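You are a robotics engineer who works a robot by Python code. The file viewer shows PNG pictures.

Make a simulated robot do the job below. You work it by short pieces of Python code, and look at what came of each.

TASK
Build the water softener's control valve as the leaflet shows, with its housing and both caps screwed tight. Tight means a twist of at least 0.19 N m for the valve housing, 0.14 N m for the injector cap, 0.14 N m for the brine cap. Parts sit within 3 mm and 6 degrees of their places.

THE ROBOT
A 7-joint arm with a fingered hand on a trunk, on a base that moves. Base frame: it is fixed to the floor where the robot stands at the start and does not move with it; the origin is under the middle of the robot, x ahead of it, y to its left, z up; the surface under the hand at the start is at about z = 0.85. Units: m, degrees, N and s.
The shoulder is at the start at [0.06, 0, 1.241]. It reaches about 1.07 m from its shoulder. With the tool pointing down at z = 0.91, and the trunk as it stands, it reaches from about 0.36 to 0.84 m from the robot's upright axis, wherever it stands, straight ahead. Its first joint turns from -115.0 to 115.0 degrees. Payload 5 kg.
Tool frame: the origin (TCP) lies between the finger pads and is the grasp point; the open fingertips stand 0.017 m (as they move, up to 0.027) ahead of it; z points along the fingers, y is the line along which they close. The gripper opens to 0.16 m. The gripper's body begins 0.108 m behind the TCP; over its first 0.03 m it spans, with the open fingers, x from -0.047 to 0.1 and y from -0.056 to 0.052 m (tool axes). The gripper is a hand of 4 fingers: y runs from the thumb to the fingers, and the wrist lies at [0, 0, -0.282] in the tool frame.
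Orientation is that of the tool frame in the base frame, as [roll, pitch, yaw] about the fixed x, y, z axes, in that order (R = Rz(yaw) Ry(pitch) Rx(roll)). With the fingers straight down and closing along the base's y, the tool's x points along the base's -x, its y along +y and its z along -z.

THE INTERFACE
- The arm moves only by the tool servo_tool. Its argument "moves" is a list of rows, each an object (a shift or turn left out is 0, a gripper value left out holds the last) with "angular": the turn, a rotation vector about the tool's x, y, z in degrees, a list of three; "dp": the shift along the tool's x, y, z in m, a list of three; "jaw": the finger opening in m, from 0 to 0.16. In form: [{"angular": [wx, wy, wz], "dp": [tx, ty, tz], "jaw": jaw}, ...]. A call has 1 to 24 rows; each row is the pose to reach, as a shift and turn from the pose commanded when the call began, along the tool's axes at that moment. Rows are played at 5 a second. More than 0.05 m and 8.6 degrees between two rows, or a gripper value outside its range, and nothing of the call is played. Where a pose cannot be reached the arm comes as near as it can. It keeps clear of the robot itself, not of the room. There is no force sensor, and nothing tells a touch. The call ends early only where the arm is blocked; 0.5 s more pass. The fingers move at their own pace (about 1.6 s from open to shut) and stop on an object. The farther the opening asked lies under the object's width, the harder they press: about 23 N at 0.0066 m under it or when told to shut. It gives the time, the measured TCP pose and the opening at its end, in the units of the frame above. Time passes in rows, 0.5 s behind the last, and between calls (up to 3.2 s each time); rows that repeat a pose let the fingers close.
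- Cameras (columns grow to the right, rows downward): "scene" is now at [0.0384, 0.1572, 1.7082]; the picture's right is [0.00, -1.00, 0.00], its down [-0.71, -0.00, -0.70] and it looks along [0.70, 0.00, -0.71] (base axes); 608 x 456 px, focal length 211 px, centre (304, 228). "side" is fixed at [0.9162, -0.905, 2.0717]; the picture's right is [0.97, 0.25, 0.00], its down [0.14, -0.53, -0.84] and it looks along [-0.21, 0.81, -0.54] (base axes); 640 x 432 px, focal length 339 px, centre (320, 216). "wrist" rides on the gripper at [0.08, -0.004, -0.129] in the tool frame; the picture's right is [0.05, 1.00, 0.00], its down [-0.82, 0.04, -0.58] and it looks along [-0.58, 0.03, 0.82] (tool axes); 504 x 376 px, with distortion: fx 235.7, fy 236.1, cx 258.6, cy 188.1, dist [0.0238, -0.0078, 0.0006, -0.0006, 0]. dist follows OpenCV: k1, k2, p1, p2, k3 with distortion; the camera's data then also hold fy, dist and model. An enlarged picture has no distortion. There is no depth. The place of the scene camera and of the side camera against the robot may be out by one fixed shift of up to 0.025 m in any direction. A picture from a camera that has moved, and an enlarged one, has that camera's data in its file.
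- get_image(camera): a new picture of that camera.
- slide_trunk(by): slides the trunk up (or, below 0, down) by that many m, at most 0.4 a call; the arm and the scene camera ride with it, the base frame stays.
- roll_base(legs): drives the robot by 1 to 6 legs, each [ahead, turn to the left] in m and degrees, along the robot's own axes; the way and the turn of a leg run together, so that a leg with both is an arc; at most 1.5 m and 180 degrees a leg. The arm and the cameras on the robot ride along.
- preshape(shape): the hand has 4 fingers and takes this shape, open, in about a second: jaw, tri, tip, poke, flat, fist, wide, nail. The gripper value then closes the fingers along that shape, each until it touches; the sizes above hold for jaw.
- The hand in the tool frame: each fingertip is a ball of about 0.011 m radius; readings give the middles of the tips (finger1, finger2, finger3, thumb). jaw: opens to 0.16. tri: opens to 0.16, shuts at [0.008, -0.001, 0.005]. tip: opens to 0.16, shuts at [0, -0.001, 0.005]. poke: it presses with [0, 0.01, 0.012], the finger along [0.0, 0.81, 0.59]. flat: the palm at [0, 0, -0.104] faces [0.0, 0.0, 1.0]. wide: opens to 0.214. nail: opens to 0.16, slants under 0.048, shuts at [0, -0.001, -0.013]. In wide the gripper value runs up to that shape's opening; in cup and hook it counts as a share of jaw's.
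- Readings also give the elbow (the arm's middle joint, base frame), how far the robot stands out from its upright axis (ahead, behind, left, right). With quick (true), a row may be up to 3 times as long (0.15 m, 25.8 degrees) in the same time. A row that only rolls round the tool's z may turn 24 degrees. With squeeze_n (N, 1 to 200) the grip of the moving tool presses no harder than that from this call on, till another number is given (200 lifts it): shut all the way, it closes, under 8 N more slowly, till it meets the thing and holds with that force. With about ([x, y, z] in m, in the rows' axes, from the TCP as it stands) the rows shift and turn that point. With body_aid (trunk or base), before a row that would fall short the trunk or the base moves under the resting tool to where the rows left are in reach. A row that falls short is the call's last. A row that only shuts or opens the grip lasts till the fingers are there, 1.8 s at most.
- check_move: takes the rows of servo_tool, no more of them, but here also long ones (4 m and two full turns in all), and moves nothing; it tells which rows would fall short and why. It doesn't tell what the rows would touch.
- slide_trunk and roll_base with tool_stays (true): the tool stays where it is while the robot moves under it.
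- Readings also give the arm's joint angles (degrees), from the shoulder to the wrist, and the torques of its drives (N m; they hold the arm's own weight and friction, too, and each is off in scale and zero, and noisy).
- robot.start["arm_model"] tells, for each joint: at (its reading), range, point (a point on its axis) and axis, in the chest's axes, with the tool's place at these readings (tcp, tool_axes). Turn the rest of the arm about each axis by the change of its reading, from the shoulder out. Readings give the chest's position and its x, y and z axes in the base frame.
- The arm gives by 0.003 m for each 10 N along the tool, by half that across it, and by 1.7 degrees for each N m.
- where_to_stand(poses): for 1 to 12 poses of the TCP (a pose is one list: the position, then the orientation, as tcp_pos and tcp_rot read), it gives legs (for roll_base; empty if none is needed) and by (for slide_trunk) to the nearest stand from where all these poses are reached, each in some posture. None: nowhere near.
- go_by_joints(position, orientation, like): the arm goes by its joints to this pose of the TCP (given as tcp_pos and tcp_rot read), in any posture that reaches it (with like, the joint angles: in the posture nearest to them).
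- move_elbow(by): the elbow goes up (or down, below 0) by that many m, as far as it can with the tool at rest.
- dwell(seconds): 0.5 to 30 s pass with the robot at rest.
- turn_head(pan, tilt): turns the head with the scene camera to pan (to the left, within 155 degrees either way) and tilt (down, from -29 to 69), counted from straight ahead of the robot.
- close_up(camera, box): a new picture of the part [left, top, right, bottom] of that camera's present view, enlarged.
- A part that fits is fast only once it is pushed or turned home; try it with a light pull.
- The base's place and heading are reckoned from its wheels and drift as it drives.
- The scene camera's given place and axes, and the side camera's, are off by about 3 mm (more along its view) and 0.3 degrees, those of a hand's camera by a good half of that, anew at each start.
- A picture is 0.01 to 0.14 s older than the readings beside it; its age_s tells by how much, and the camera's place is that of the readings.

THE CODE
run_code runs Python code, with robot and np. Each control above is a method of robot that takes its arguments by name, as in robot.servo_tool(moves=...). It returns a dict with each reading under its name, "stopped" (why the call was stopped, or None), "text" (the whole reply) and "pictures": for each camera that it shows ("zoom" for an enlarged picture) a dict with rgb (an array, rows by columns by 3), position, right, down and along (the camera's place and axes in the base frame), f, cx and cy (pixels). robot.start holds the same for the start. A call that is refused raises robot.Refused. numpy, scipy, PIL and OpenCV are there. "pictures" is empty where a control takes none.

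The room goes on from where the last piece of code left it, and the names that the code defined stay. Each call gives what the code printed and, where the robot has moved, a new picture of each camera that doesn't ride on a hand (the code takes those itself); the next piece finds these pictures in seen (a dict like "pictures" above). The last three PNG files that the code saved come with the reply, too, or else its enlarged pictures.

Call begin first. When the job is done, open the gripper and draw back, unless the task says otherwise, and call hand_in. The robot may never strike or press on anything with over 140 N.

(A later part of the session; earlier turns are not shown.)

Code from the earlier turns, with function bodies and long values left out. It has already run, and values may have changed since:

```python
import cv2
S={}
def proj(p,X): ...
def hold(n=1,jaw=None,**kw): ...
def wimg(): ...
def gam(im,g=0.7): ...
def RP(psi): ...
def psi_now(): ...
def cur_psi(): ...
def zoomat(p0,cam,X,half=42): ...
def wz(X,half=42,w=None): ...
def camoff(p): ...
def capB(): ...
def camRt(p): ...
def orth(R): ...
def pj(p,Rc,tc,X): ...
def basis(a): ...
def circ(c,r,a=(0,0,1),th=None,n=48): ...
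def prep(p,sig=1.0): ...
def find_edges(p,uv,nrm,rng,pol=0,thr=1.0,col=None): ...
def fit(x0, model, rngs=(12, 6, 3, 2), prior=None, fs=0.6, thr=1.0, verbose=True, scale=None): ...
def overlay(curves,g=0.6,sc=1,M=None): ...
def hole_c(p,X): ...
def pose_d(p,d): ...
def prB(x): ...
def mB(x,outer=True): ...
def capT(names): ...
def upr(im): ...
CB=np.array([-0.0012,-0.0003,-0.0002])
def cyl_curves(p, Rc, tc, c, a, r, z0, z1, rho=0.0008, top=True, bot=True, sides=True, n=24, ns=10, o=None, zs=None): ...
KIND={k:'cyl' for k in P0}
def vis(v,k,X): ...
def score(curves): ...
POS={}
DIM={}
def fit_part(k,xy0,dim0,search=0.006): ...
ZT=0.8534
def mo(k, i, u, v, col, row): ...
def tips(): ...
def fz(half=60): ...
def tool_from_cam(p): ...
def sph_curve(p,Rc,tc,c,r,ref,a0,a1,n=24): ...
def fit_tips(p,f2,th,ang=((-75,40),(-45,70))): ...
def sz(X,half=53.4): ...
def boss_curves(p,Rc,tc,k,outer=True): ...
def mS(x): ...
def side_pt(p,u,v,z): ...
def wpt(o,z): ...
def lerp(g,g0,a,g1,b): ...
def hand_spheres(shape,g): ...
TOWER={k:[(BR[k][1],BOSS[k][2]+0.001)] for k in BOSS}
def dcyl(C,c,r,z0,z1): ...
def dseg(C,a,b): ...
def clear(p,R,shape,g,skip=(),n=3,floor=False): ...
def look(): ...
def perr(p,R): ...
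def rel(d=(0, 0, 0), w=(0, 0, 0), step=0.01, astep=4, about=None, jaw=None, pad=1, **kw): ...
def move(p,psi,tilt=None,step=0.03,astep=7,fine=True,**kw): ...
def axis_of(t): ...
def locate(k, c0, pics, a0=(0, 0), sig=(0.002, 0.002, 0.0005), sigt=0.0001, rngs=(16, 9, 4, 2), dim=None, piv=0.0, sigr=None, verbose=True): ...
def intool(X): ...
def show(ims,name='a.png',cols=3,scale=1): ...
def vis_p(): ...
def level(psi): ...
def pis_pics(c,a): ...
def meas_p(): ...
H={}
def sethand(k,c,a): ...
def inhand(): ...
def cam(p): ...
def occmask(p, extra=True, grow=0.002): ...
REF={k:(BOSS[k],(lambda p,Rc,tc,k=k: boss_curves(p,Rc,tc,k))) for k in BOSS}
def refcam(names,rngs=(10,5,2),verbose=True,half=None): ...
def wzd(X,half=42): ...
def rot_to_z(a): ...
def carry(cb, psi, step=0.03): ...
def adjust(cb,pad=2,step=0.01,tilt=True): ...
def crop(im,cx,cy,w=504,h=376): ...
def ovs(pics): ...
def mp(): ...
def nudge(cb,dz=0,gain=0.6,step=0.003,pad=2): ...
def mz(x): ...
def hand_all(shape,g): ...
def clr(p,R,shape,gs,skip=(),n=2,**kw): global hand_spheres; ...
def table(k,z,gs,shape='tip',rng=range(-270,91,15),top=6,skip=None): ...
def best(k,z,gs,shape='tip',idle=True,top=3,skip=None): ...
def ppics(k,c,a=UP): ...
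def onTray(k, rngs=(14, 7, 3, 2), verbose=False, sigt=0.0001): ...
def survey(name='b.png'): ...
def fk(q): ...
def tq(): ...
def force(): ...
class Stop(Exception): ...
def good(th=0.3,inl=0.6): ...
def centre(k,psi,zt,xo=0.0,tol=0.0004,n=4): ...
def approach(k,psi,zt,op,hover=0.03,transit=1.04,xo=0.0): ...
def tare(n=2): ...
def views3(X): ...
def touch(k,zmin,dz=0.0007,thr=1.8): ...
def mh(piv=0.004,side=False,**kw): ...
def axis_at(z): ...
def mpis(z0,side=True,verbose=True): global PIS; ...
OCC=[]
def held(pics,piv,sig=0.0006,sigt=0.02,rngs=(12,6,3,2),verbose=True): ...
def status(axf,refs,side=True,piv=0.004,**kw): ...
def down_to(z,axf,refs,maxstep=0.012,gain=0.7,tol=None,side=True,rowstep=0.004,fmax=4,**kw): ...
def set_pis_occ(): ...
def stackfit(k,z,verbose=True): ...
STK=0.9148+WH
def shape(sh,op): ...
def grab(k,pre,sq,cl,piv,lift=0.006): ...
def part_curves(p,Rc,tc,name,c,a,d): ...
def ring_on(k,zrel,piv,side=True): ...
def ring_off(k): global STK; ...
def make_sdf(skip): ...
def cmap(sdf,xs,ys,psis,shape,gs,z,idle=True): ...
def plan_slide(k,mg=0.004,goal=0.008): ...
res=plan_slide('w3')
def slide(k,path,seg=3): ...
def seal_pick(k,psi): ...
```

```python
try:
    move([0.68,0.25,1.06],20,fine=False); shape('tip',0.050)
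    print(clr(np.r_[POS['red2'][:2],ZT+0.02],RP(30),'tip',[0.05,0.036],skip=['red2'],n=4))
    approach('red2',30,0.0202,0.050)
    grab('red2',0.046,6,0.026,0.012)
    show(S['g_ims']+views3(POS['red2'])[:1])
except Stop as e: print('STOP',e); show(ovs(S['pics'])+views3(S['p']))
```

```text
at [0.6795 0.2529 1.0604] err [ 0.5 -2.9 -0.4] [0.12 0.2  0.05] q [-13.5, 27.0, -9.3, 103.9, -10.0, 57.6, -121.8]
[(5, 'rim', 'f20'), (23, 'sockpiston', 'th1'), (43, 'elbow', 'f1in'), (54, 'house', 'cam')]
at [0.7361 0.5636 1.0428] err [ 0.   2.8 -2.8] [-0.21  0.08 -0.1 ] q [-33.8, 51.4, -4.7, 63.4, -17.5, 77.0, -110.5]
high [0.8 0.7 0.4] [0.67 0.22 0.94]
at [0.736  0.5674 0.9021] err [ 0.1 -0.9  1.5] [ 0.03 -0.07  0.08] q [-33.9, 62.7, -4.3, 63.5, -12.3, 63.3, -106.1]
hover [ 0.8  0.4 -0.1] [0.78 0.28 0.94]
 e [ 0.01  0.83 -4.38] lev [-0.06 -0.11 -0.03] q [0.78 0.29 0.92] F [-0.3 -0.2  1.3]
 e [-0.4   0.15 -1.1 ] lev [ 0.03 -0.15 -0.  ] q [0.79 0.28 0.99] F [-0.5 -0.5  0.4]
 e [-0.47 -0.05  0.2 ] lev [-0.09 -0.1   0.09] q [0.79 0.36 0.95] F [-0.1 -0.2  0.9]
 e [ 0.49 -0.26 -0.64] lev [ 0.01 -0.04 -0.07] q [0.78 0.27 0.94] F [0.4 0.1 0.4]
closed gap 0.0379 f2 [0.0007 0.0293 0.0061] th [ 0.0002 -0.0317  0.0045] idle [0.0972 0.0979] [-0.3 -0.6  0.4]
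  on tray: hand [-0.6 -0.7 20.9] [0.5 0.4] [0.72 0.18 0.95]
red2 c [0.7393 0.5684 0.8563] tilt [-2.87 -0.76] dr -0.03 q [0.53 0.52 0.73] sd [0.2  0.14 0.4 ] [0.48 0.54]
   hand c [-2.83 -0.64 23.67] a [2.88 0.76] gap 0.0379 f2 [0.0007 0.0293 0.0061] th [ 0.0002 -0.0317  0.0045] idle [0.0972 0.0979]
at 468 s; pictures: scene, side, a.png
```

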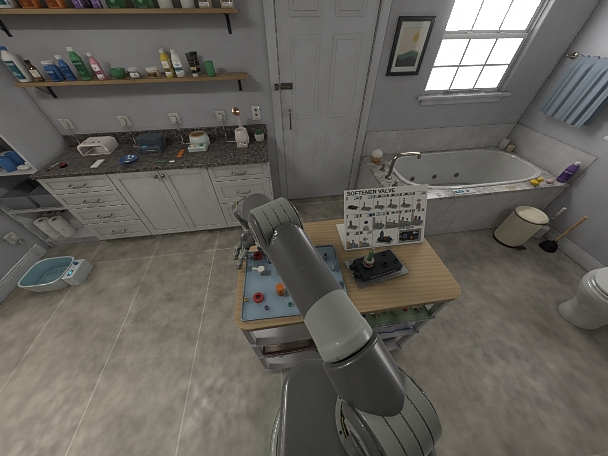

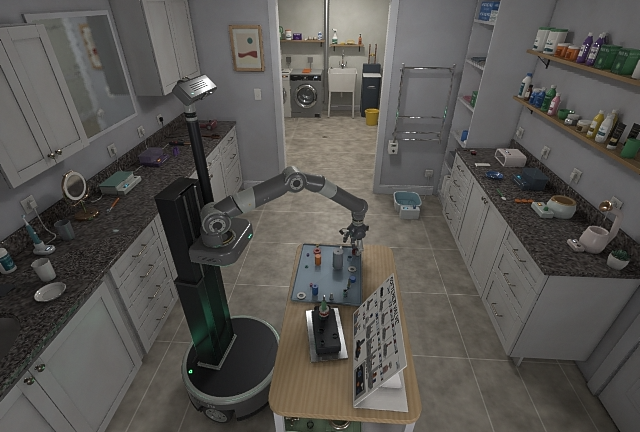

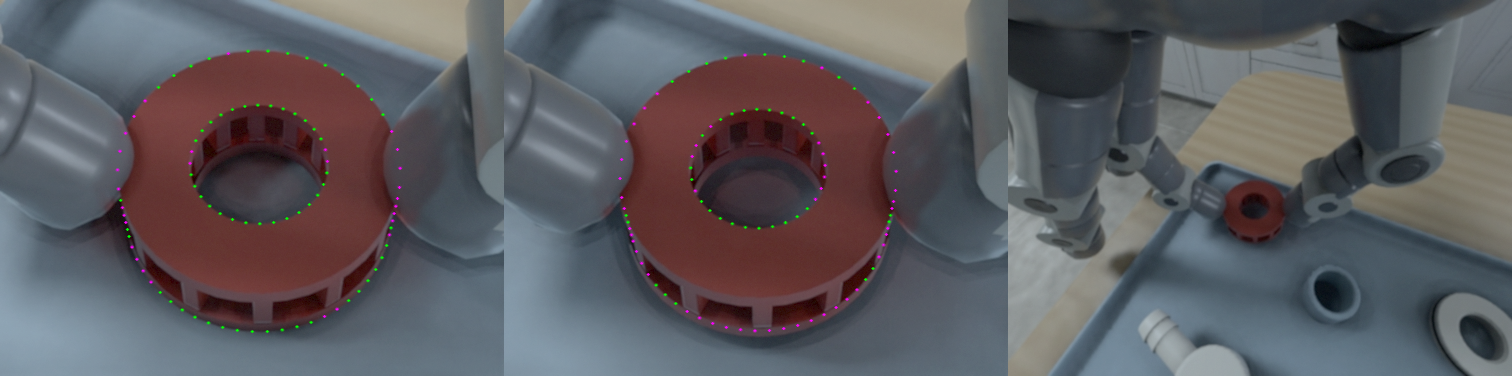

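```python
H['c']=np.array([-0.0007,-0.0006,0.0212]); H['a']=np.array([0.008,0.007,-1]); H['a']/=np.linalg.norm(H['a'])
try:
    ring_on('red2',STK+0.003,0.012); ring_off('red2'); show(S['r_ims'],cols=3)
except Stop as e: print('STOP',e); show(ovs(S['pics'])+views3(S['p']))
for k in ['w2','w4']:
    best(k,ZT+0.001,[0.047,0.036],'nail',top=-2); best(k,ZT+0.020,[0.05,0.036],'tip',top=0)
```

```text
red2 c [0.7353 0.5663 0.9099] tilt [-0.04 -0.15] dr -0.01 q [0.53 0.14 0.94] sd [0.16 0.12 0.3 ] [0.6  0.71]
   hand c [-0.71 -0.6  21.25] a [0.18 0.01] gap 0.0379 f2 [0.0007 0.0293 0.0061] th [ 0.0002 -0.0317  0.0045] idle [0.0972 0.0979]
at [0.6808 0.0531 1.0782] err [-2.  1. -2.] [ 0.34 -0.07 -0.09] q [1.7, 27.7, -16.9, 100.8, -7.4, 62.0, -127.3]
red2 c [0.6815 0.0521 1.0571] tilt [-0.04 -0.34] dr -0.00 q [0.62 0.32 0.91] sd [0.18 0.06 0.29] [0.6  0.56]
   hand c [-0.75 -0.91 21.12] a [ 0.29 -0.67] gap 0.0375 f2 [-0.0002  0.028   0.0054] th [ 0.0002 -0.0317  0.0045] idle [0.0956 0.0935]
at [0.6783 0.0547 1.0466] err [ 0.6 -0.2  2.5] [-0.29  0.05 -0.1 ] q [0.8, 30.1, -17.8, 102.7, -4.0, 57.3, -127.3]
ref ['inj', 'brine', 'drain'] [-0.04  0.87  0.15 -0.2   0.65 -0.05] q [0.66 0.15 0.94]
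piston c [0.6794 0.0523 0.8957] tilt [0.09 0.43] dr -0.00 q [0.33 0.32 0.91] sd [0.27 0.28 0.28] [0.23 0.28]
z 1.0258 e [ 0.98 -1.2 ] tilt [-0.3 -0.7] hand [-0.6 -1.  21. ] [ 0.5 -1.1] F [ 0.2  0.1 -0.6] q [0.45 0.36 0.83] [0.66 0.14 0.96]
z 1.0142 e [-0.12 -0.73] tilt [-0.4 -0.5] hand [-0.7 -0.9 21. ] [ 0.7 -0.8] F [-0.3  0.2  0. ] q [0.39 0.35 0.8 ] [0.55 0.13 0.95]
z 1.0017 e [-0.7  -0.15] tilt [-0.2 -0.9] hand [-0.8 -0.7 21.1] [ 0.4 -1.3] F [0.4 0.4 0.7] q [0.43 0.46 0.8 ] [0.54 0.13 0.91]
z 0.9910 e [ 0.39 -0.45] tilt [-0.1 -0.6] hand [-0.8 -0.5 21.1] [ 0.3 -0.9] F [ 0.3 -0.1  0.4] q [0.48 0.3  0.9 ] [0.56 0.13 0.92]
z 0.9861 e [-0.26  0.49] tilt [ 0.  -0.4] hand [-0.7 -0.5 21.1] [ 0.2 -0.7] F [ 0.2 -0.3  0.7] q [0.62 0.17 0.91] [0.54 0.12 0.94]
z 0.9808 e [ 0.27 -0.3 ] tilt [-0.2 -0.5] hand [-0.8 -0.5 21.2] [ 0.4 -0.8] F [ 0.6  0.2 -1.1] q [0.65 0.18 0.88] [0.57 0.14 0.92]
z 0.9790 e [0.37 0.47] tilt [-0.2 -0.5] hand [-0.8 -0.6 21.1] [ 0.3 -0.8] F [ 0.8  0.3 -1.2] q [0.62 0.21 0.91] [0.56 0.13 0.94]
z 0.9780 e [ 0.11 -0.07] tilt [-0.3 -0.4] hand [-0.9 -0.6 21.3] [ 0.5 -0.7] F [ 0.4  0.1 -2.4] q [0.65 0.16 0.93] [0.56 0.14 0.94]
z 0.9638 e [-0.04 -0.38] tilt [-0.4 -0.3] hand [-0.9 -0.6 21.2] [ 0.6 -0.7] F [-0.1 -0.3  1.5] q [0.43 0.18 0.88] [0.58 0.13 0.93]
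z 0.9504 e [0.02 0.32] tilt [-0.2 -0.3] hand [-0.8 -0.6 21.1] [ 0.4 -0.7] F [0.9 0.1 0.8] q [0.4  0.23 0.86] [0.57 0.18 0.92]
z 0.9497 e [ 0.24 -0.77] tilt [-0.1 -0.1] hand [-0.7 -0.6 21. ] [ 0.4 -0.4] F [ 0.6 -0.2 -0. ] q [0.39 0.24 0.94] [0.54 0.13 0.93]
z 0.9476 e [-0.92 -0.29] tilt [-0.1 -0.1] hand [-0.6 -0.6 21. ] [ 0.4 -0.4] F [1.1 0.1 0.7] q [0.27 0.18 0.84] [0.56 0.16 0.92]
ref ['inj', 'brine', 'drain'] [ 0.4   0.35 -0.39 -0.07  0.15  0.84] q [0.59 0.14 0.92]
piston c [0.6796 0.052  0.8957] tilt [-0.19  0.53] dr 0.06 q [0.57 0.4  0.91] sd [0.25 0.22 0.26] [0.18 0.13]
red2 c [0.6799 0.0528 0.9453] tilt [ 0.24 -0.29] dr 0.04 q [0.48 0.34 0.93] sd [0.14 0.09 0.29] [0.94 0.63]
expected z 0.9452999999999999
w2 nail idle-in -205: 1 rim/th1 | -50: -1 rim/f20 | -20: 3 rim/f10
w2 tip idle-in -210: 12 house/f32 | -135: 1 knob/f3in | -50: 4 rim/f1in | -20: 10 rim/f3in
w4 nail idle-in 80: -2 rim/f20
w4 tip idle-in -270: 2 rim/f20 | -105: 3 rim/th0 | -90: 0 throat/f10 | 80: 3 rim/f20
at 495 s; pictures: scene, side, a.png
```

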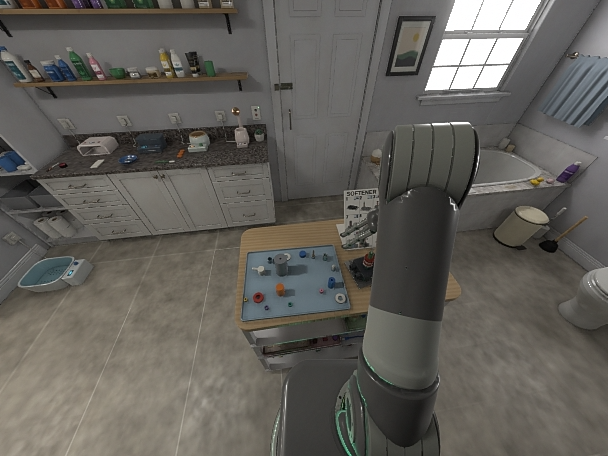

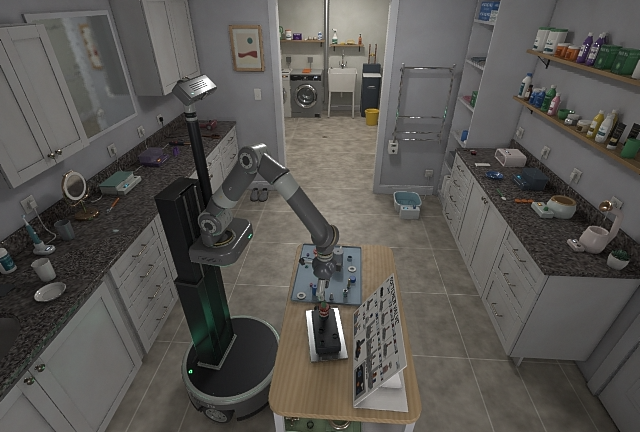

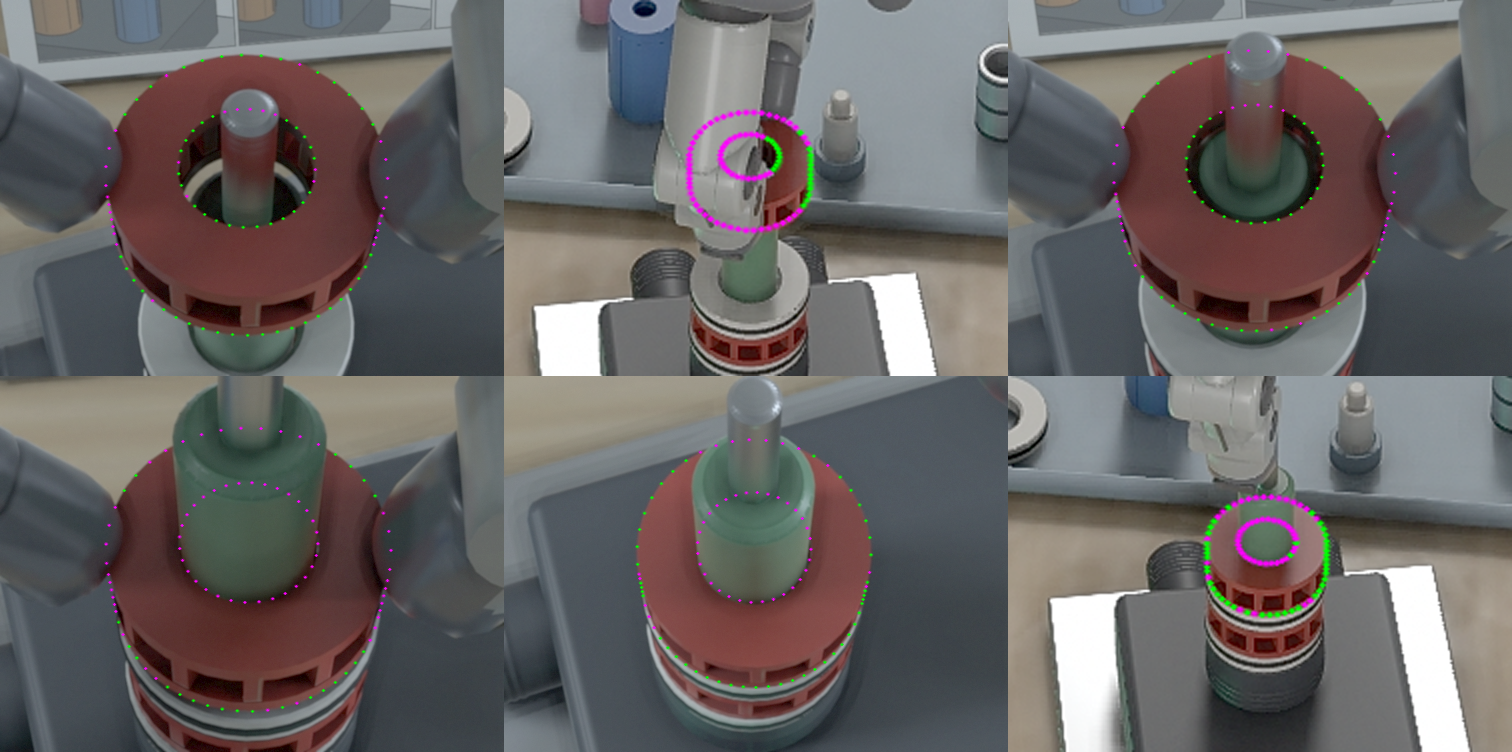

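```python
for psi in range(-26,-11,2): print(psi,clr(np.r_[POS['w2'][:2],ZT+0.001],RP(psi),'nail',[0.047,0.036],skip=['w2'],n=3))
res2=plan_slide('w2'); print(res2)
res4=plan_slide('w4',mg=0.002); print(res4)
```

```text
-26 [(-6, 'rim', 'f10'), (12, 'house', 'palm'), (16, 'sockpiston', 'f1in')]
-24 [(-4, 'rim', 'f10'), (12, 'house', 'palm'), (13, 'sockpiston', 'f1in')]
-22 [(-1, 'rim', 'f10'), (11, 'sockpiston', 'f1in'), (13, 'house', 'cam')]
-20 [(3, 'rim', 'f10'), (8, 'sockpiston', 'f1in'), (11, 'knob', 'th1')]
-18 [(5, 'rim', 'f3in'), (6, 'sockpiston', 'f1in'), (9, 'knob', 'th1')]
-16 [(2, 'rim', 'f3in'), (3, 'sockpiston', 'f1in'), (7, 'knob', 'th1')]
-14 [(0, 'rim', 'f3in'), (1, 'sockpiston', 'f1in'), (4, 'knob', 'th1')]
-12 [(-3, 'rim', 'f3in'), (-1, 'sockpiston', 'f1in'), (2, 'knob', 'th1')]
(array([[   0.7408,    0.4279, -210.    ,    0.0118,    0.0248],
       [   0.7358,    0.4229, -210.    ,    0.0138,    0.0277],
       [   0.7308,    0.4229, -210.    ,    0.0123,    0.0228]]), np.int64(-205), np.float64(0.008794463238120078))
None
at 495 s; pictures: none, as the robot has not moved
```

```python
try:
    move([0.68,0.25,1.06],-10,fine=False)
    seal_pick('w2',-18.3)
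except Stop as e: print('STOP',e); show(ovs(S['pics'])+views3(S['p']))
```

```text
at [0.6783 0.2484 1.0588] err [1.7 1.6 1.2] [ 0.2  -0.07  0.07] q [-19.5, 28.0, -17.3, 103.9, -5.2, 58.1, -96.1]
at [0.7448 0.431  1.0417] err [-4.  -3.1 -1.7] [-0.15 -0.03 -0.07] q [-31.2, 43.6, -16.1, 79.4, -5.8, 69.0, -76.2]
high [ 0.1  0.1 -0.5] [0.72 0.16 1.  ]
at [0.7408 0.4279 0.8888] err [ 0.  -0.   0.5] [ 0.28 -0.08  0.42] q [-30.0, 56.4, -13.8, 80.9, 2.3, 52.2, -72.4]
hover [0.8 0.5 0.3] [0.57 0.19 0.96]
 e [ 0.01  0.34 -5.31] lev [-0.13  0.2  -0.01] q [0.08 0.1  1.  ] F [-0.5 -0.1  0.4]
STOP poor fit [0.08 0.1  1.  ]
at 508 s; pictures: scene, side, a.png
```

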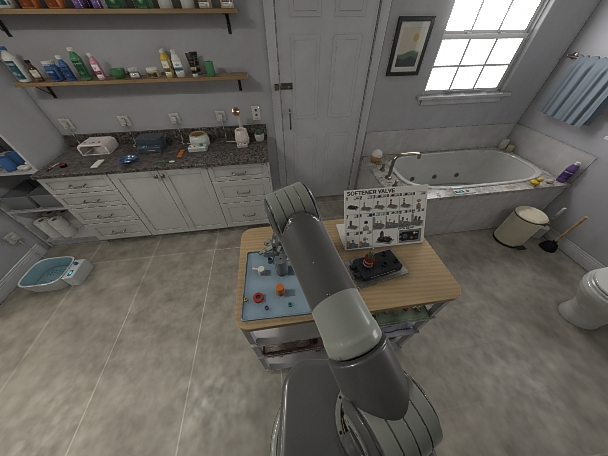

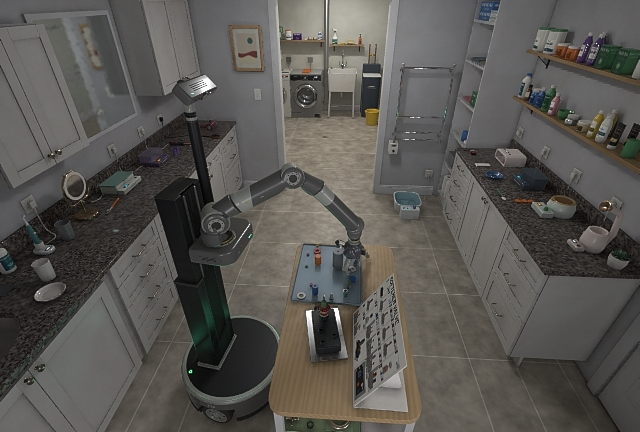

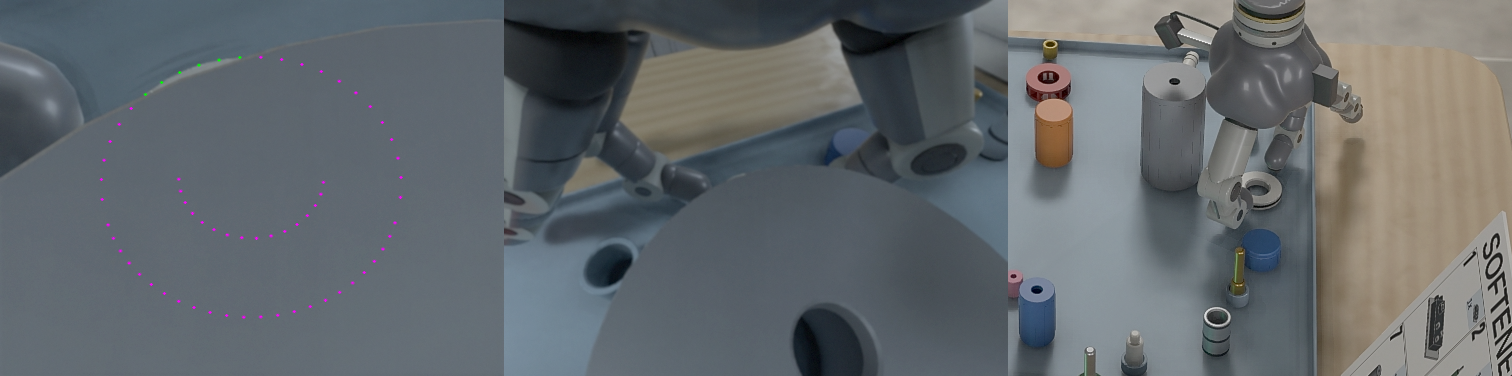

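```python
HT=POS['house']+[0,0,DIM['house'][1]]
def hcv(p,Rc,tc):
    P,T=circ(HT-[0,0,0.0008],DIM['house'][2]); return [(p,Rc,tc,P,T,{'pol':1})]
REF['houseTop']=(HT,hcv,0.0065)
def refh():
    w=S['w']; u,v=proj(w,HT)
    p=wz(HT,100); p['d']=None
    def m(x):
        Rc,tc=pose_d(w,np.r_[0,0,0,CB]+np.r_[x,0,0,0]); return hcv(p,Rc,tc)
    g=np.arange(-0.0016,0.0017,0.0002)
    x0=max([(score(m(np.array([dx,dy,0]))),dx,dy) for dx in g for dy in g])
    x=fit([x0[1],x0[2],0],m,rngs=(12,6,3),prior=lambda x:x/0.0007,scale=1e-3,verbose=False)
    S['ovr']=[upr(o) for o in overlay(m(x),M=S['M'])]; w['d']=np.r_[x,0,0,0]; S['p'],S['R']=tool_from_cam(w); print('ref',np.round(x*1000,2),np.round(S['q'],2))
for i in range(3):
    refh(); e=POS['w2']+[0,0,0.0012]-S['p']; F=force(); print(np.round(e*1000,2),np.round(F,1))
    if S['q'][2]<0.6 or S['q'][0]<0.4 or np.linalg.norm(F)>4 or i==2: break
    rel(e*[0.65,0.65,0.8],step=0.003,pad=2)
show(S['ovr']+[upr(gam(S['w']['rgb'])),cv2.resize(crop(gam(sz(POS['w2'])['rgb']),320,216,252,188),None,fx=2,fy=2,interpolation=cv2.INTER_CUBIC)])
```

```text
ref [-0.13 -0.94 -1.39] [0.65 0.1  1.  ]
[ 0.08  0.94 -3.63] [-0.5 -0.1  0.4]
ref [-0.8   0.33 -1.44] [0.62 0.14 1.  ]
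[-0.09 -0.17 -0.73] [-0.9  1.1  1.1]
ref [-0.44 -0.67 -1.3 ] [0.54 0.16 1.  ]
[-0.06  0.52 -0.26] [-0.1  0.8  1.5]
at 509 s; pictures: scene, side, a.png
```

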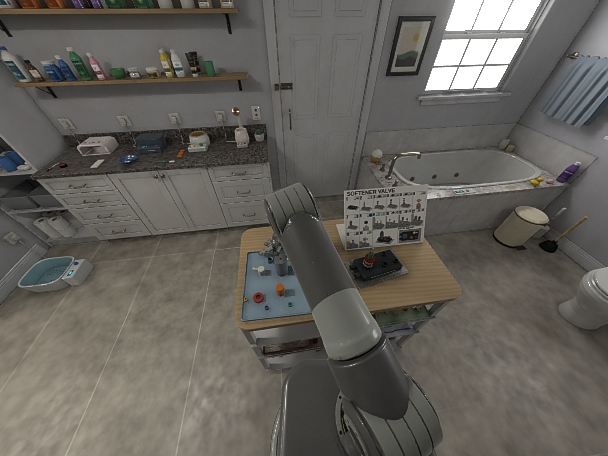

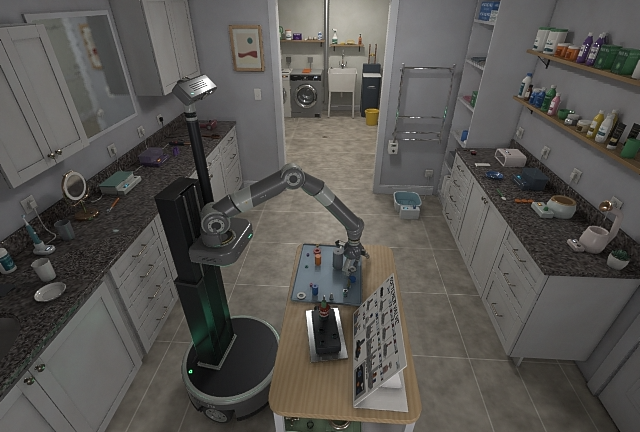

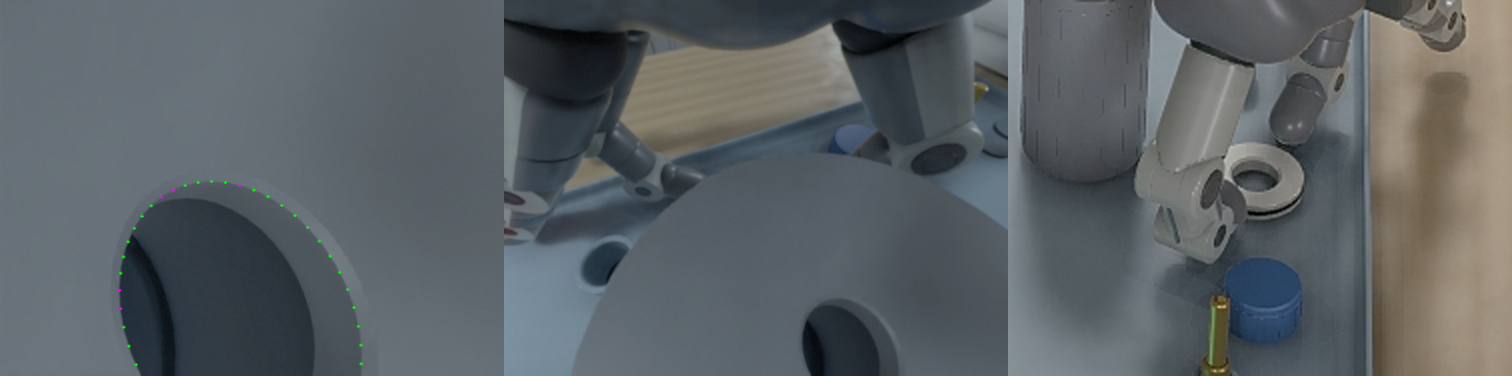

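```python
tare(3); rel([0,0.0003,0],pad=1)
for i in range(6):
    rel([0,0,-0.0006],pad=2); F=force(); F2=F; 
    if F[2]>1.6: hold(1); F2=force()
    print(np.round((S['p']-POS['w2'])*1000,1),np.round(F,1),np.round(F2,1))
    if (F[2]+F2[2])/2>1.8: break
rel([0,0,0.0004],pad=2)
hold(4,jaw=0.028,squeeze_n=5); hold(3); print('closed',tips(),np.round(force(),1))
rel([0,0,0.008],step=0.003,pad=2); print(tips()); im1=cv2.resize(crop(gam(sz(POS['w2'])['rgb']),320,216,252,188),None,fx=2,fy=2,interpolation=cv2.INTER_CUBIC)
rel([0,0,0.045],step=0.006,pad=2); print(tips())
H.update(k='w2',c=np.array([0,0.0003,0.003]),a=np.array([0,0,-1.])); OCC.clear()
mh(0.004,sig=0.0015,sigt=0.06,rngs=(20,10,5,2)); show([im1]+ovs(S['pics'])+[upr(gam(S['w']['rgb']))])
```

```text
[0.5 0.2 2.7] [ 0.7  0.2 -0.8] [ 0.7  0.2 -0.8]
[-0.1  0.3  1. ] [ 0.5  0.  -0.4] [ 0.5  0.  -0.4]
[-0.1  0.3  1. ] [ 0.1 -0.   0.1] [ 0.1 -0.   0.1]
[ 1.3  0.8 -0.7] [ 0.5  0.1 -1. ] [ 0.5  0.1 -1. ]
[0.1 0.5 0.4] [ 0.8 -0.   1.5] [ 0.8 -0.   1.5]
[0.1 0.4 0.3] [ 0.8 -0.1  1. ] [ 0.8 -0.1  1. ]
closed gap 0.0361 f2 [ 0.0004  0.0282 -0.0124] th [ 0.0002 -0.0298 -0.0139] idle [0.1134 0.109 ] [1.  3.2 7.8]
gap 0.0355 f2 [ 0.0004  0.0282 -0.0124] th [ 0.0002 -0.0298 -0.0139] idle [0.1076 0.109 ]
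gap 0.0356 f2 [ 0.0004  0.0282 -0.0124] th [ 0.0002 -0.0298 -0.0139] idle [0.1074 0.109 ]
w2 c [0.7393 0.4283 0.9052] tilt [-6.07 -1.88] dr 0.02 q [0.46 0.29 0.95] sd [0.29 0.09 0.47] [0.56 0.53]
   hand c [0.18 0.16 0.73] a [ 4.95 -3.51] gap 0.0356 f2 [ 0.0004  0.0282 -0.0124] th [ 0.0002 -0.0298 -0.0139] idle [0.1074 0.109 ]
at 521 s; pictures: scene, side, a.png
```

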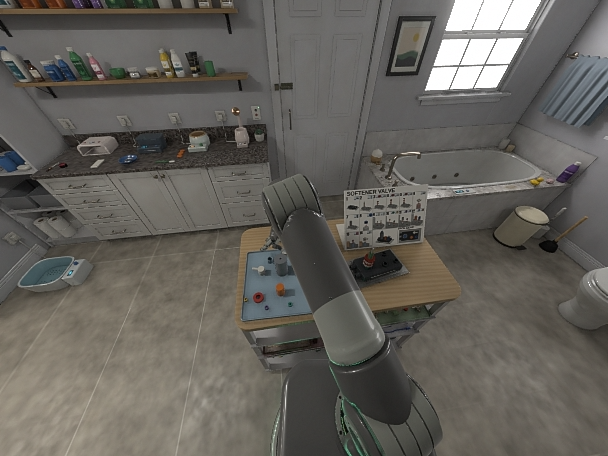

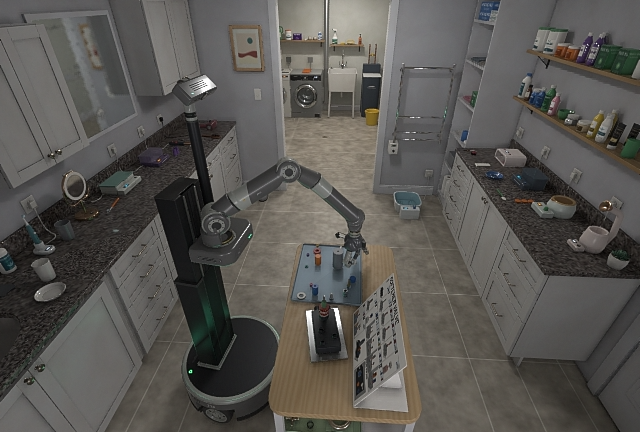

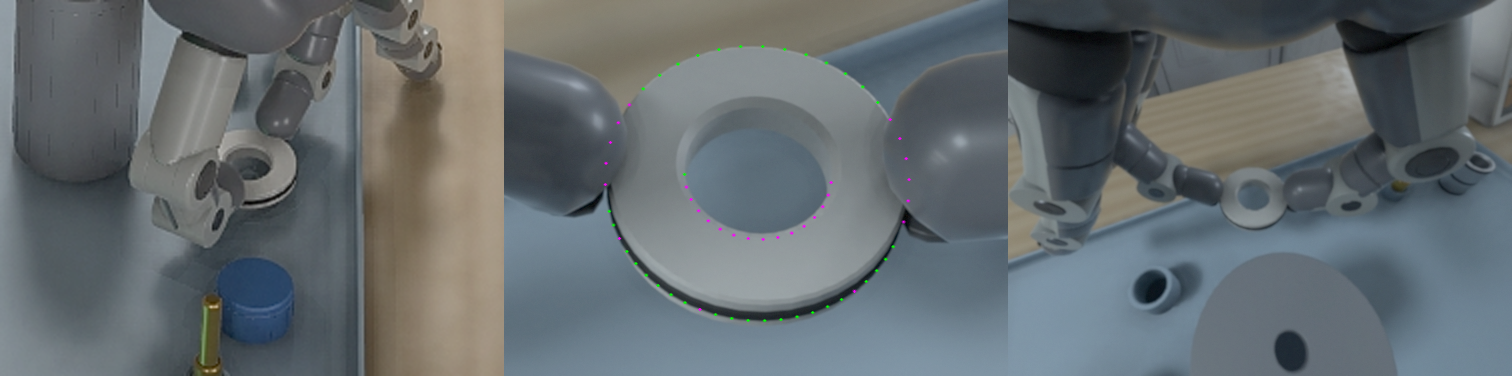

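```python
_pc3=part_curves
def part_curves(p,Rc,tc,name,c,a,d):
    out=_pc3(p,Rc,tc,name,c,a,d)
    if KIND[name]=='seal': out[1]=out[1][:5]+({'pol':-1},)
    return out
H.update(k='w2',c=np.array([0.0003,0.0002,0.001]),a=axis_of([0,0.05])*[1,-1,-1])
mh(0.004,sig=0.001,sigt=0.05,rngs=(12,6,3,2)); ims=ovs(S['pics'])
try:
    good(0.5,0.8)
    ring_on('w2',STK+0.003,0.004); ring_off('w2'); show(ims+S['r_ims'],cols=4,scale=0.9)
except Stop as e: print('STOP',e); show(ims+ovs(S['pics'])+views3(S['p']))
```

```text
w2 c [0.7398 0.4281 0.905 ] tilt [-3.38 -2.83] dr -0.03 q [0.59 0.31 0.79] sd [0.28 0.09 0.45] [0.5  0.43]
   hand c [-0.38  0.15  0.87] a [ 2.13 -3.59] gap 0.0356 f2 [ 0.0004  0.0282 -0.0124] th [ 0.0002 -0.0298 -0.0139] idle [0.1074 0.109 ]
STOP poor fit [0.59 0.31 0.79]
at 521 s; pictures: a.png
```

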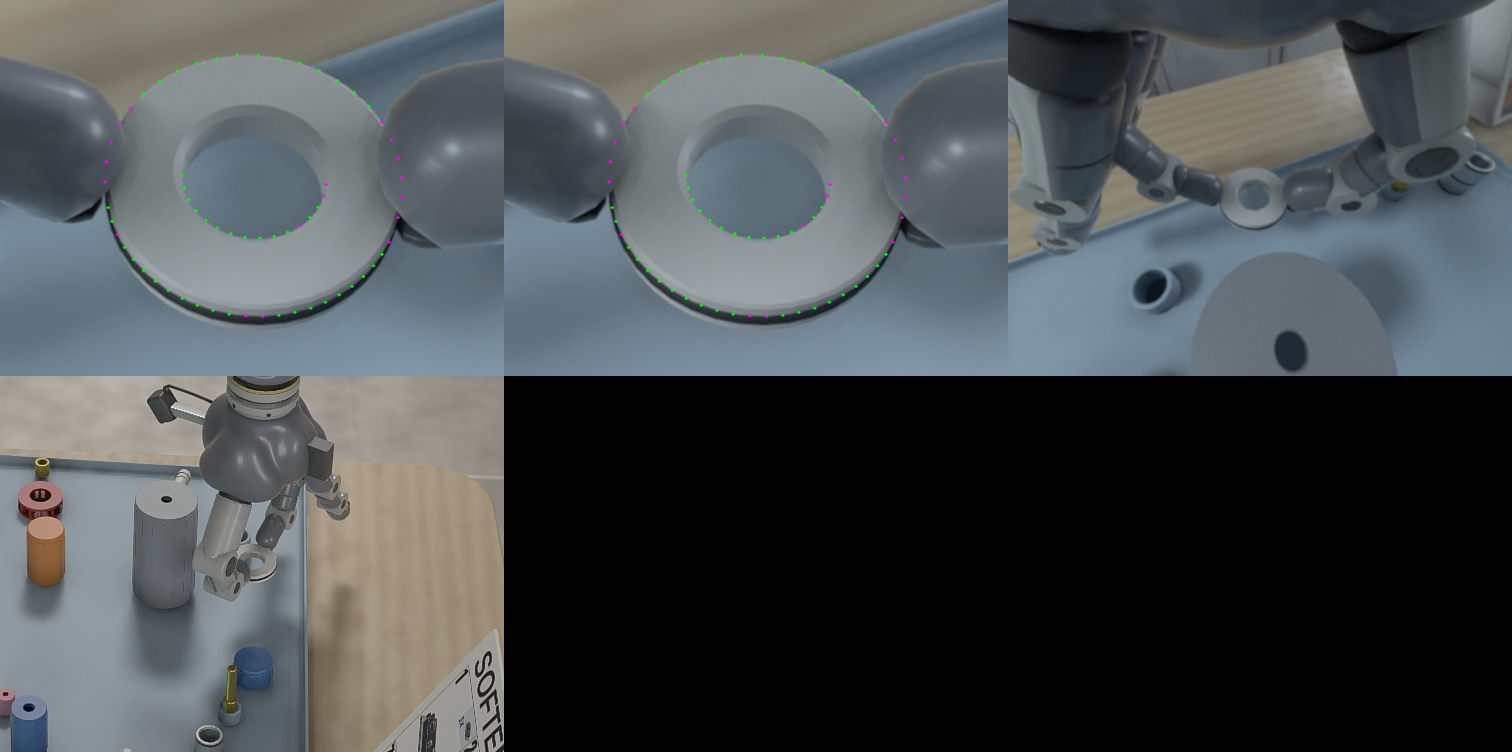

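```python
try:
    ring_on('w2',STK+0.003,0.004); ring_off('w2'); show(S['r_ims'],cols=3)
except Stop as e: print('STOP',e); show(ovs(S['pics'])+views3(S['p']))
for psi in list(range(-16,-3,3))+list(range(50,96,5))+[-125,-120,-115]: print(psi,clr(np.r_[POS['red1'][:2],ZT+0.020],RP(psi),'tip',[0.05,0.036],skip=['red1'],n=3))
```

```text
w2 c [0.7426 0.4275 0.9533] tilt [-3.94 -3.  ] dr -0.02 q [0.55 0.22 0.89] sd [0.25 0.08 0.4 ] [0.45 0.4 ]
   hand c [-0.6   0.16  1.14] a [ 2.54 -3.78] gap 0.0356 f2 [ 0.0004  0.0282 -0.0124] th [ 0.0002 -0.0298 -0.0139] idle [0.1074 0.109 ]
at [0.6807 0.0524 1.0559] err [-2.2  0.9  0.2] [ 0.03  0.13 -0.08] q [-1.4, 30.7, -18.7, 100.2, -9.9, 61.0, -123.6]
w2 c [0.6814 0.0526 1.0543] tilt [-0.04 -0.49] dr -0.03 q [0.59 0.19 0.94] sd [0.24 0.05 0.41] [0.44 0.4 ]
   hand c [-0.75  0.3   1.58] a [ 2.44 -4.31] gap 0.0356 f2 [ 0.0004  0.0282 -0.0124] th [ 0.0002 -0.0298 -0.0139] idle [0.1074 0.109 ]
at [0.6777 0.0526 1.0301] err [ 0.7  0.4 -0.5] [-0.04 -0.01 -0.02] q [-1.3, 32.6, -18.2, 101.7, -8.6, 56.8, -122.0]
ref ['inj', 'brine', 'drain'] [-0.16  0.02 -0.39  0.1   0.5  -0.78] q [0.53 0.14 0.92]
piston c [0.6796 0.052  0.8956] tilt [-0.23  1.12] dr 0.00 q [0.24 0.23 0.97] sd [0.28 0.29 0.29] [0.25 0.26]
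z 1.0276 e [0.78 1.77] tilt [-0.6 -0.3] hand [-0.9  0.3  1.9] [ 3.  -4.6] F [0.4 0.1 0.1] q [0.35 0.41 0.88] [0.53 0.2  0.9 ]
z 1.0155 e [-0.05  0.15] tilt [-0.9  0.3] hand [-1.1  0.2  1.8] [ 3.5 -4. ] F [-0.1  0.4  2.3] q [0.4  0.38 0.88] [0.54 0.16 0.92]
z 1.0040 e [ 0.99 -0.93] tilt [-1.   0.9] hand [-1.   0.1  1.8] [ 3.4 -3.5] F [ 0.2  0.4 -0.1] q [0.39 0.35 0.94] [0.54 0.13 0.91]
z 0.9918 e [-0.19 -0.38] tilt [-0.   0.2] hand [-1.   0.1  1.7] [ 3.4 -3.4] F [ 0.4  0.  -0.4] q [0.42 0.3  0.97] [0.55 0.15 0.94]
z 0.9873 e [ 0.45 -0.46] tilt [-2.3 -0.2] hand [-1.1  0.1  1.3] [ 5.7 -3.7] F [ 0.7 -0.1 -0.1] q [0.56 0.25 1.  ] [0.55 0.13 0.93]
z 0.9808 e [-0.82  0.29] tilt [-0.2  0.3] hand [-1.1  0.1  1.5] [ 5.6 -3.5] F [ 1.1 -0.  -1.4] q [0.4  0.13 0.97] [0.56 0.14 0.92]
z 0.9785 e [0.19 0.44] tilt [-0.4  0.2] hand [-1.2  0.1  1.6] [ 5.8 -3.4] F [ 1.8  0.1 -2. ] q [0.45 0.21 0.86] [0.54 0.1  0.94]
z 0.9646 e [ 0.84 -0.74] tilt [0.  0.1] hand [-1.2  0.2  1.7] [ 5.4 -3.6] F [ 0.2 -0.2  0.9] q [0.44 0.19 0.91] [0.53 0.16 0.93]
z 0.9632 e [ 0.54 -0.73] tilt [0.  0.3] hand [-1.2  0.1  1.7] [ 5.3 -3.3] F [-0.4  0.1  1.3] q [0.39 0.18 0.94] [0.55 0.14 0.94]
ref ['inj', 'brine', 'drain'] [ 1.15 -0.21  0.26 -0.61 -0.15  0.13] q [0.56 0.19 0.93]
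piston c [0.6795 0.052  0.8957] tilt [0.08 0.47] dr 0.02 q [0.61 0.39 0.79] sd [0.27 0.22 0.26] [0.19 0.13]
w2 c [0.6801 0.0532 0.9584] tilt [-0.49 -0.02] dr 0.05 q [0.61 0.28 0.93] sd [0.12 0.08 0.24] [0.61 0.63]
expected z 0.9595999999999999
-16 [(-1, 'rim', 'f3in'), (7, 'yel', 'f20'), (11, 'pur', 'th0')]
-13 [(1, 'rim', 'f3in'), (5, 'yel', 'f20'), (13, 'pur', 'th0')]
-10 [(4, 'rim', 'f3in'), (4, 'yel', 'f20'), (15, 'pur', 'th0')]
-7 [(2, 'yel', 'f20'), (6, 'rim', 'f3in'), (13, 'orange', 'th1')]
-4 [(0, 'yel', 'f20'), (9, 'rim', 'f3in'), (10, 'orange', 'th1')]
50 [(-3, 'rim', 'f1in'), (13, 'yel', 'f20'), (20, 'orange', 'th1')]
55 [(-4, 'rim', 'f1in'), (17, 'yel', 'f20'), (26, 'orange', 'th1')]
60 [(-4, 'rim', 'f1in'), (20, 'yel', 'f20'), (31, 'orange', 'th1')]
65 [(-4, 'rim', 'f1in'), (23, 'yel', 'f20'), (37, 'orange', 'th1')]
70 [(-3, 'rim', 'f1in'), (25, 'yel', 'f20'), (35, 'pur', 'f20')]
75 [(-5, 'rim', 'f3in'), (28, 'yel', 'f20'), (33, 'pur', 'f20')]
80 [(-3, 'rim', 'f3in'), (30, 'pur', 'f20'), (30, 'yel', 'f20')]
85 [(-3, 'rim', 'f3in'), (27, 'pur', 'f20'), (33, 'yel', 'f20')]
90 [(-4, 'rim', 'f3in'), (23, 'pur', 'f20'), (35, 'elbow', 'th1')]
95 [(-4, 'rim', 'f3in'), (20, 'pur', 'f20'), (35, 'elbow', 'th1')]
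-125 [(1, 'orange', 'f3in'), (2, 'house', 'f10'), (15, 'yel', 'th0')]
-120 [(4, 'house', 'f30'), (8, 'orange', 'f3in'), (12, 'elbow', 'f1in')]
-115 [(-3, 'house', 'f30'), (2, 'elbow', 'f1in'), (16, 'orange', 'f3in')]
at 544 s; pictures: scene, side, a.png
```

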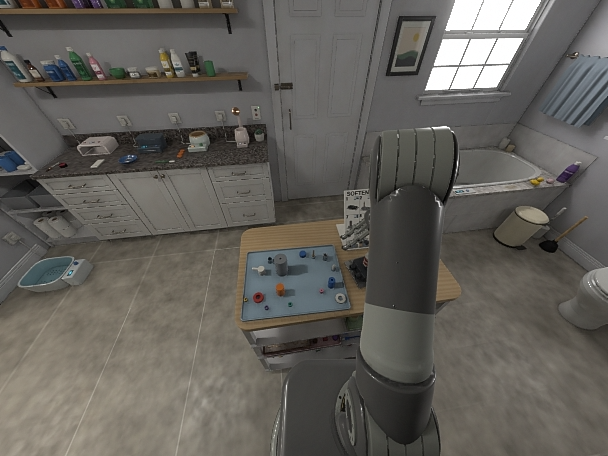

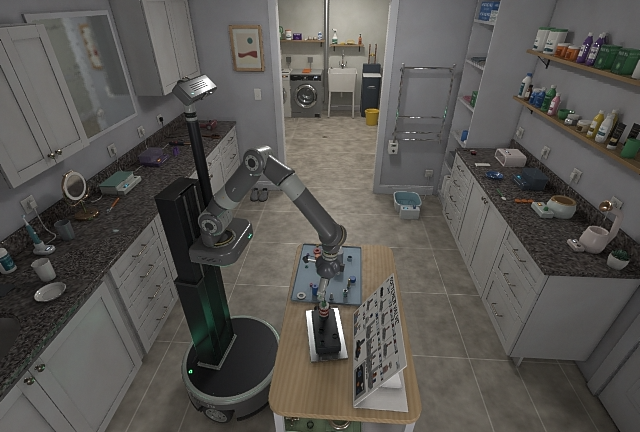

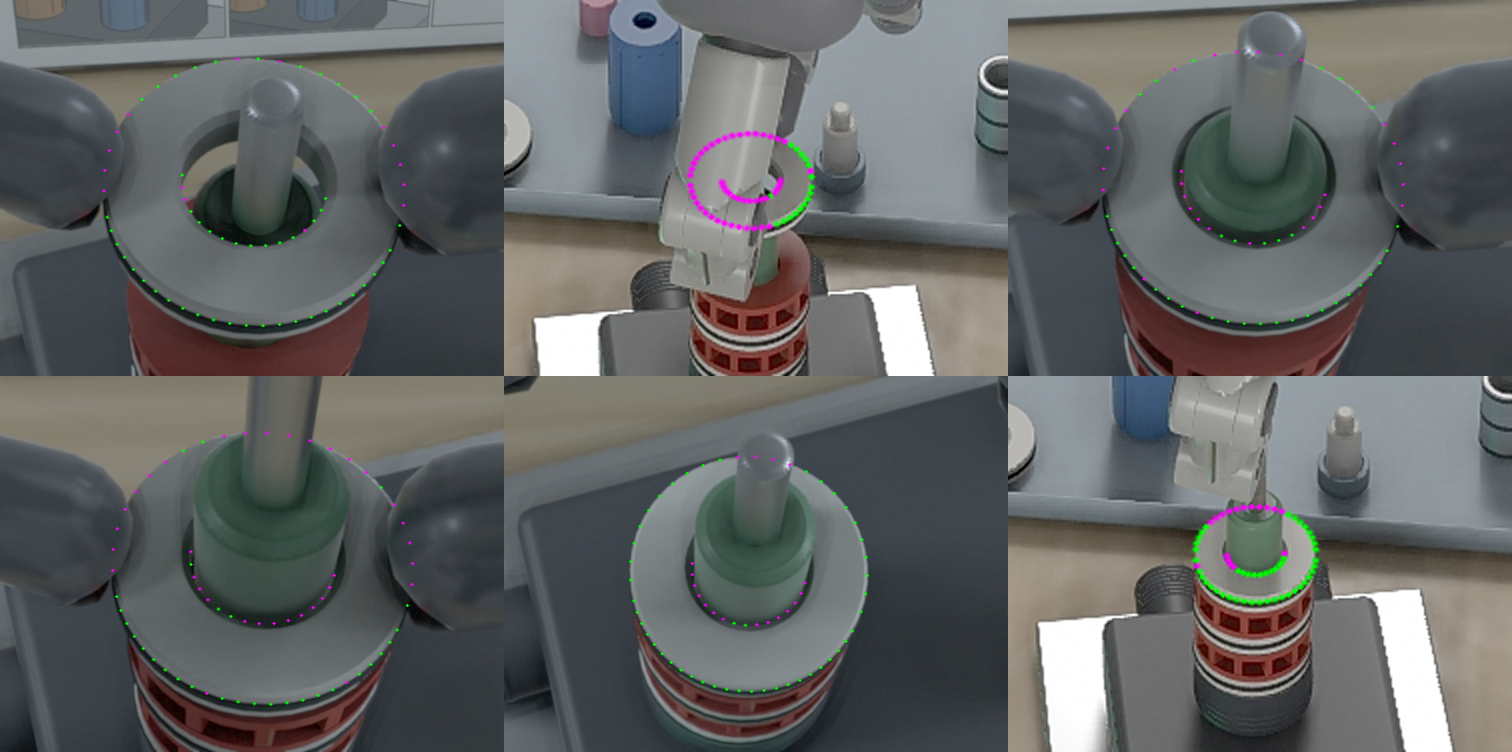

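```python
STK=0.9668; TOWER['main'][0]=(0.0216,STK)
_grab=grab
def grab(k,pre,sq,cl,piv,lift=0.006):
    if pre: hold(2,jaw=pre)
    hold(4,jaw=cl,squeeze_n=sq); hold(3); print('closed',tips(),np.round(force(),1)); look()
    c,a,pics=onTray(k,sigt=0.03,rngs=(20,10,5,2)); S['g_ims']=ovs(pics); sethand(k,c,a); print('  on tray: hand',np.round(H['c']*1000,1),np.round(np.degrees(H['a'][:2]),1),np.round(S['q'],2))
    OCC.clear()
    rel([0,0,lift],step=0.003,pad=3); mh(piv,sig=0.0008,sigt=0.03,rngs=(6,4,2) if k.startswith('red') else (16,8,4,2)); S['g_ims']+=ovs(S['pics'])
try:
    move([0.62,0.25,1.06],20,fine=False); shape('tip',0.052)
    approach('red1',60,0.0202,0.052)
    grab('red1',0.046,6,0.026,0.012,lift=0.01)
    show(S['g_ims']+views3(POS['red1'])[:1])
except Stop as e: print('STOP',e); show(ovs(S['pics'])+views3(S['p']))
```

```text
at [0.621  0.2507 1.0601] err [-1.  -0.7 -0.1] [0.09 0.2  0.2 ] q [-15.1, 20.2, -9.7, 115.0, -9.3, 52.4, -118.7]
at [0.5226 0.5239 1.0407] err [ 2.1 -0.2 -0.7] [ 0.17 -0.11 -0.19] q [-37.6, 25.8, 3.9, 109.3, -16.3, 52.7, -119.3]
high [-1.1  0.2  0.6] [0.74 0.25 0.96]
at [0.5256 0.5245 0.9029] err [-1.  -0.8  0.7] [-0.29  0.22 -0.03] q [-37.9, 40.7, 3.3, 110.2, -12.8, 33.5, -112.5]
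hover [-0.1  0.2  0.5] [0.8  0.3  0.96]
 e [ 0.13 -0.22 -4.49] lev [ 0.3  -0.34 -0.07] q [0.76 0.18 0.91] F [ 0.  -0.1  0.4]
 e [ 1.16  0.16 -1.67] lev [ 0.3  -0.34 -0.16] q [0.75 0.25 0.99] F [-0.2  0.4 -0.1]
 e [0.65 0.29 0.34] lev [ 0.29 -0.26 -0.04] q [0.77 0.3  0.94] F [ 0.6 -0.5 -1.5]
 e [-0.63  0.23 -0.73] lev [ 0.25 -0.25 -0.12] q [0.76 0.26 0.93] F [ 0.2 -0.7  0.5]
closed gap 0.0368 f2 [-0.0008  0.0282  0.006 ] th [ 0.     -0.0329  0.0046] idle [0.1081 0.0971] [ 0.5 -0.5 -1.9]
  on tray: hand [-0.2 -0.9 20.4] [ 0.7 -0.5] [0.67 0.23 0.98]
red1 c [0.5261 0.5207 0.8647] tilt [ 0.03 -0.58] dr 0.02 q [0.72 0.21 0.94] sd [0.08 0.13 0.28] [0.36 0.32]
   hand c [-0.15 -0.96 20.4 ] a [ 0.8  -0.27] gap 0.0368 f2 [-0.0008  0.0282  0.006 ] th [ 0.     -0.0329  0.0046] idle [0.1081 0.0971]
at 565 s; pictures: scene, side, a.png
```

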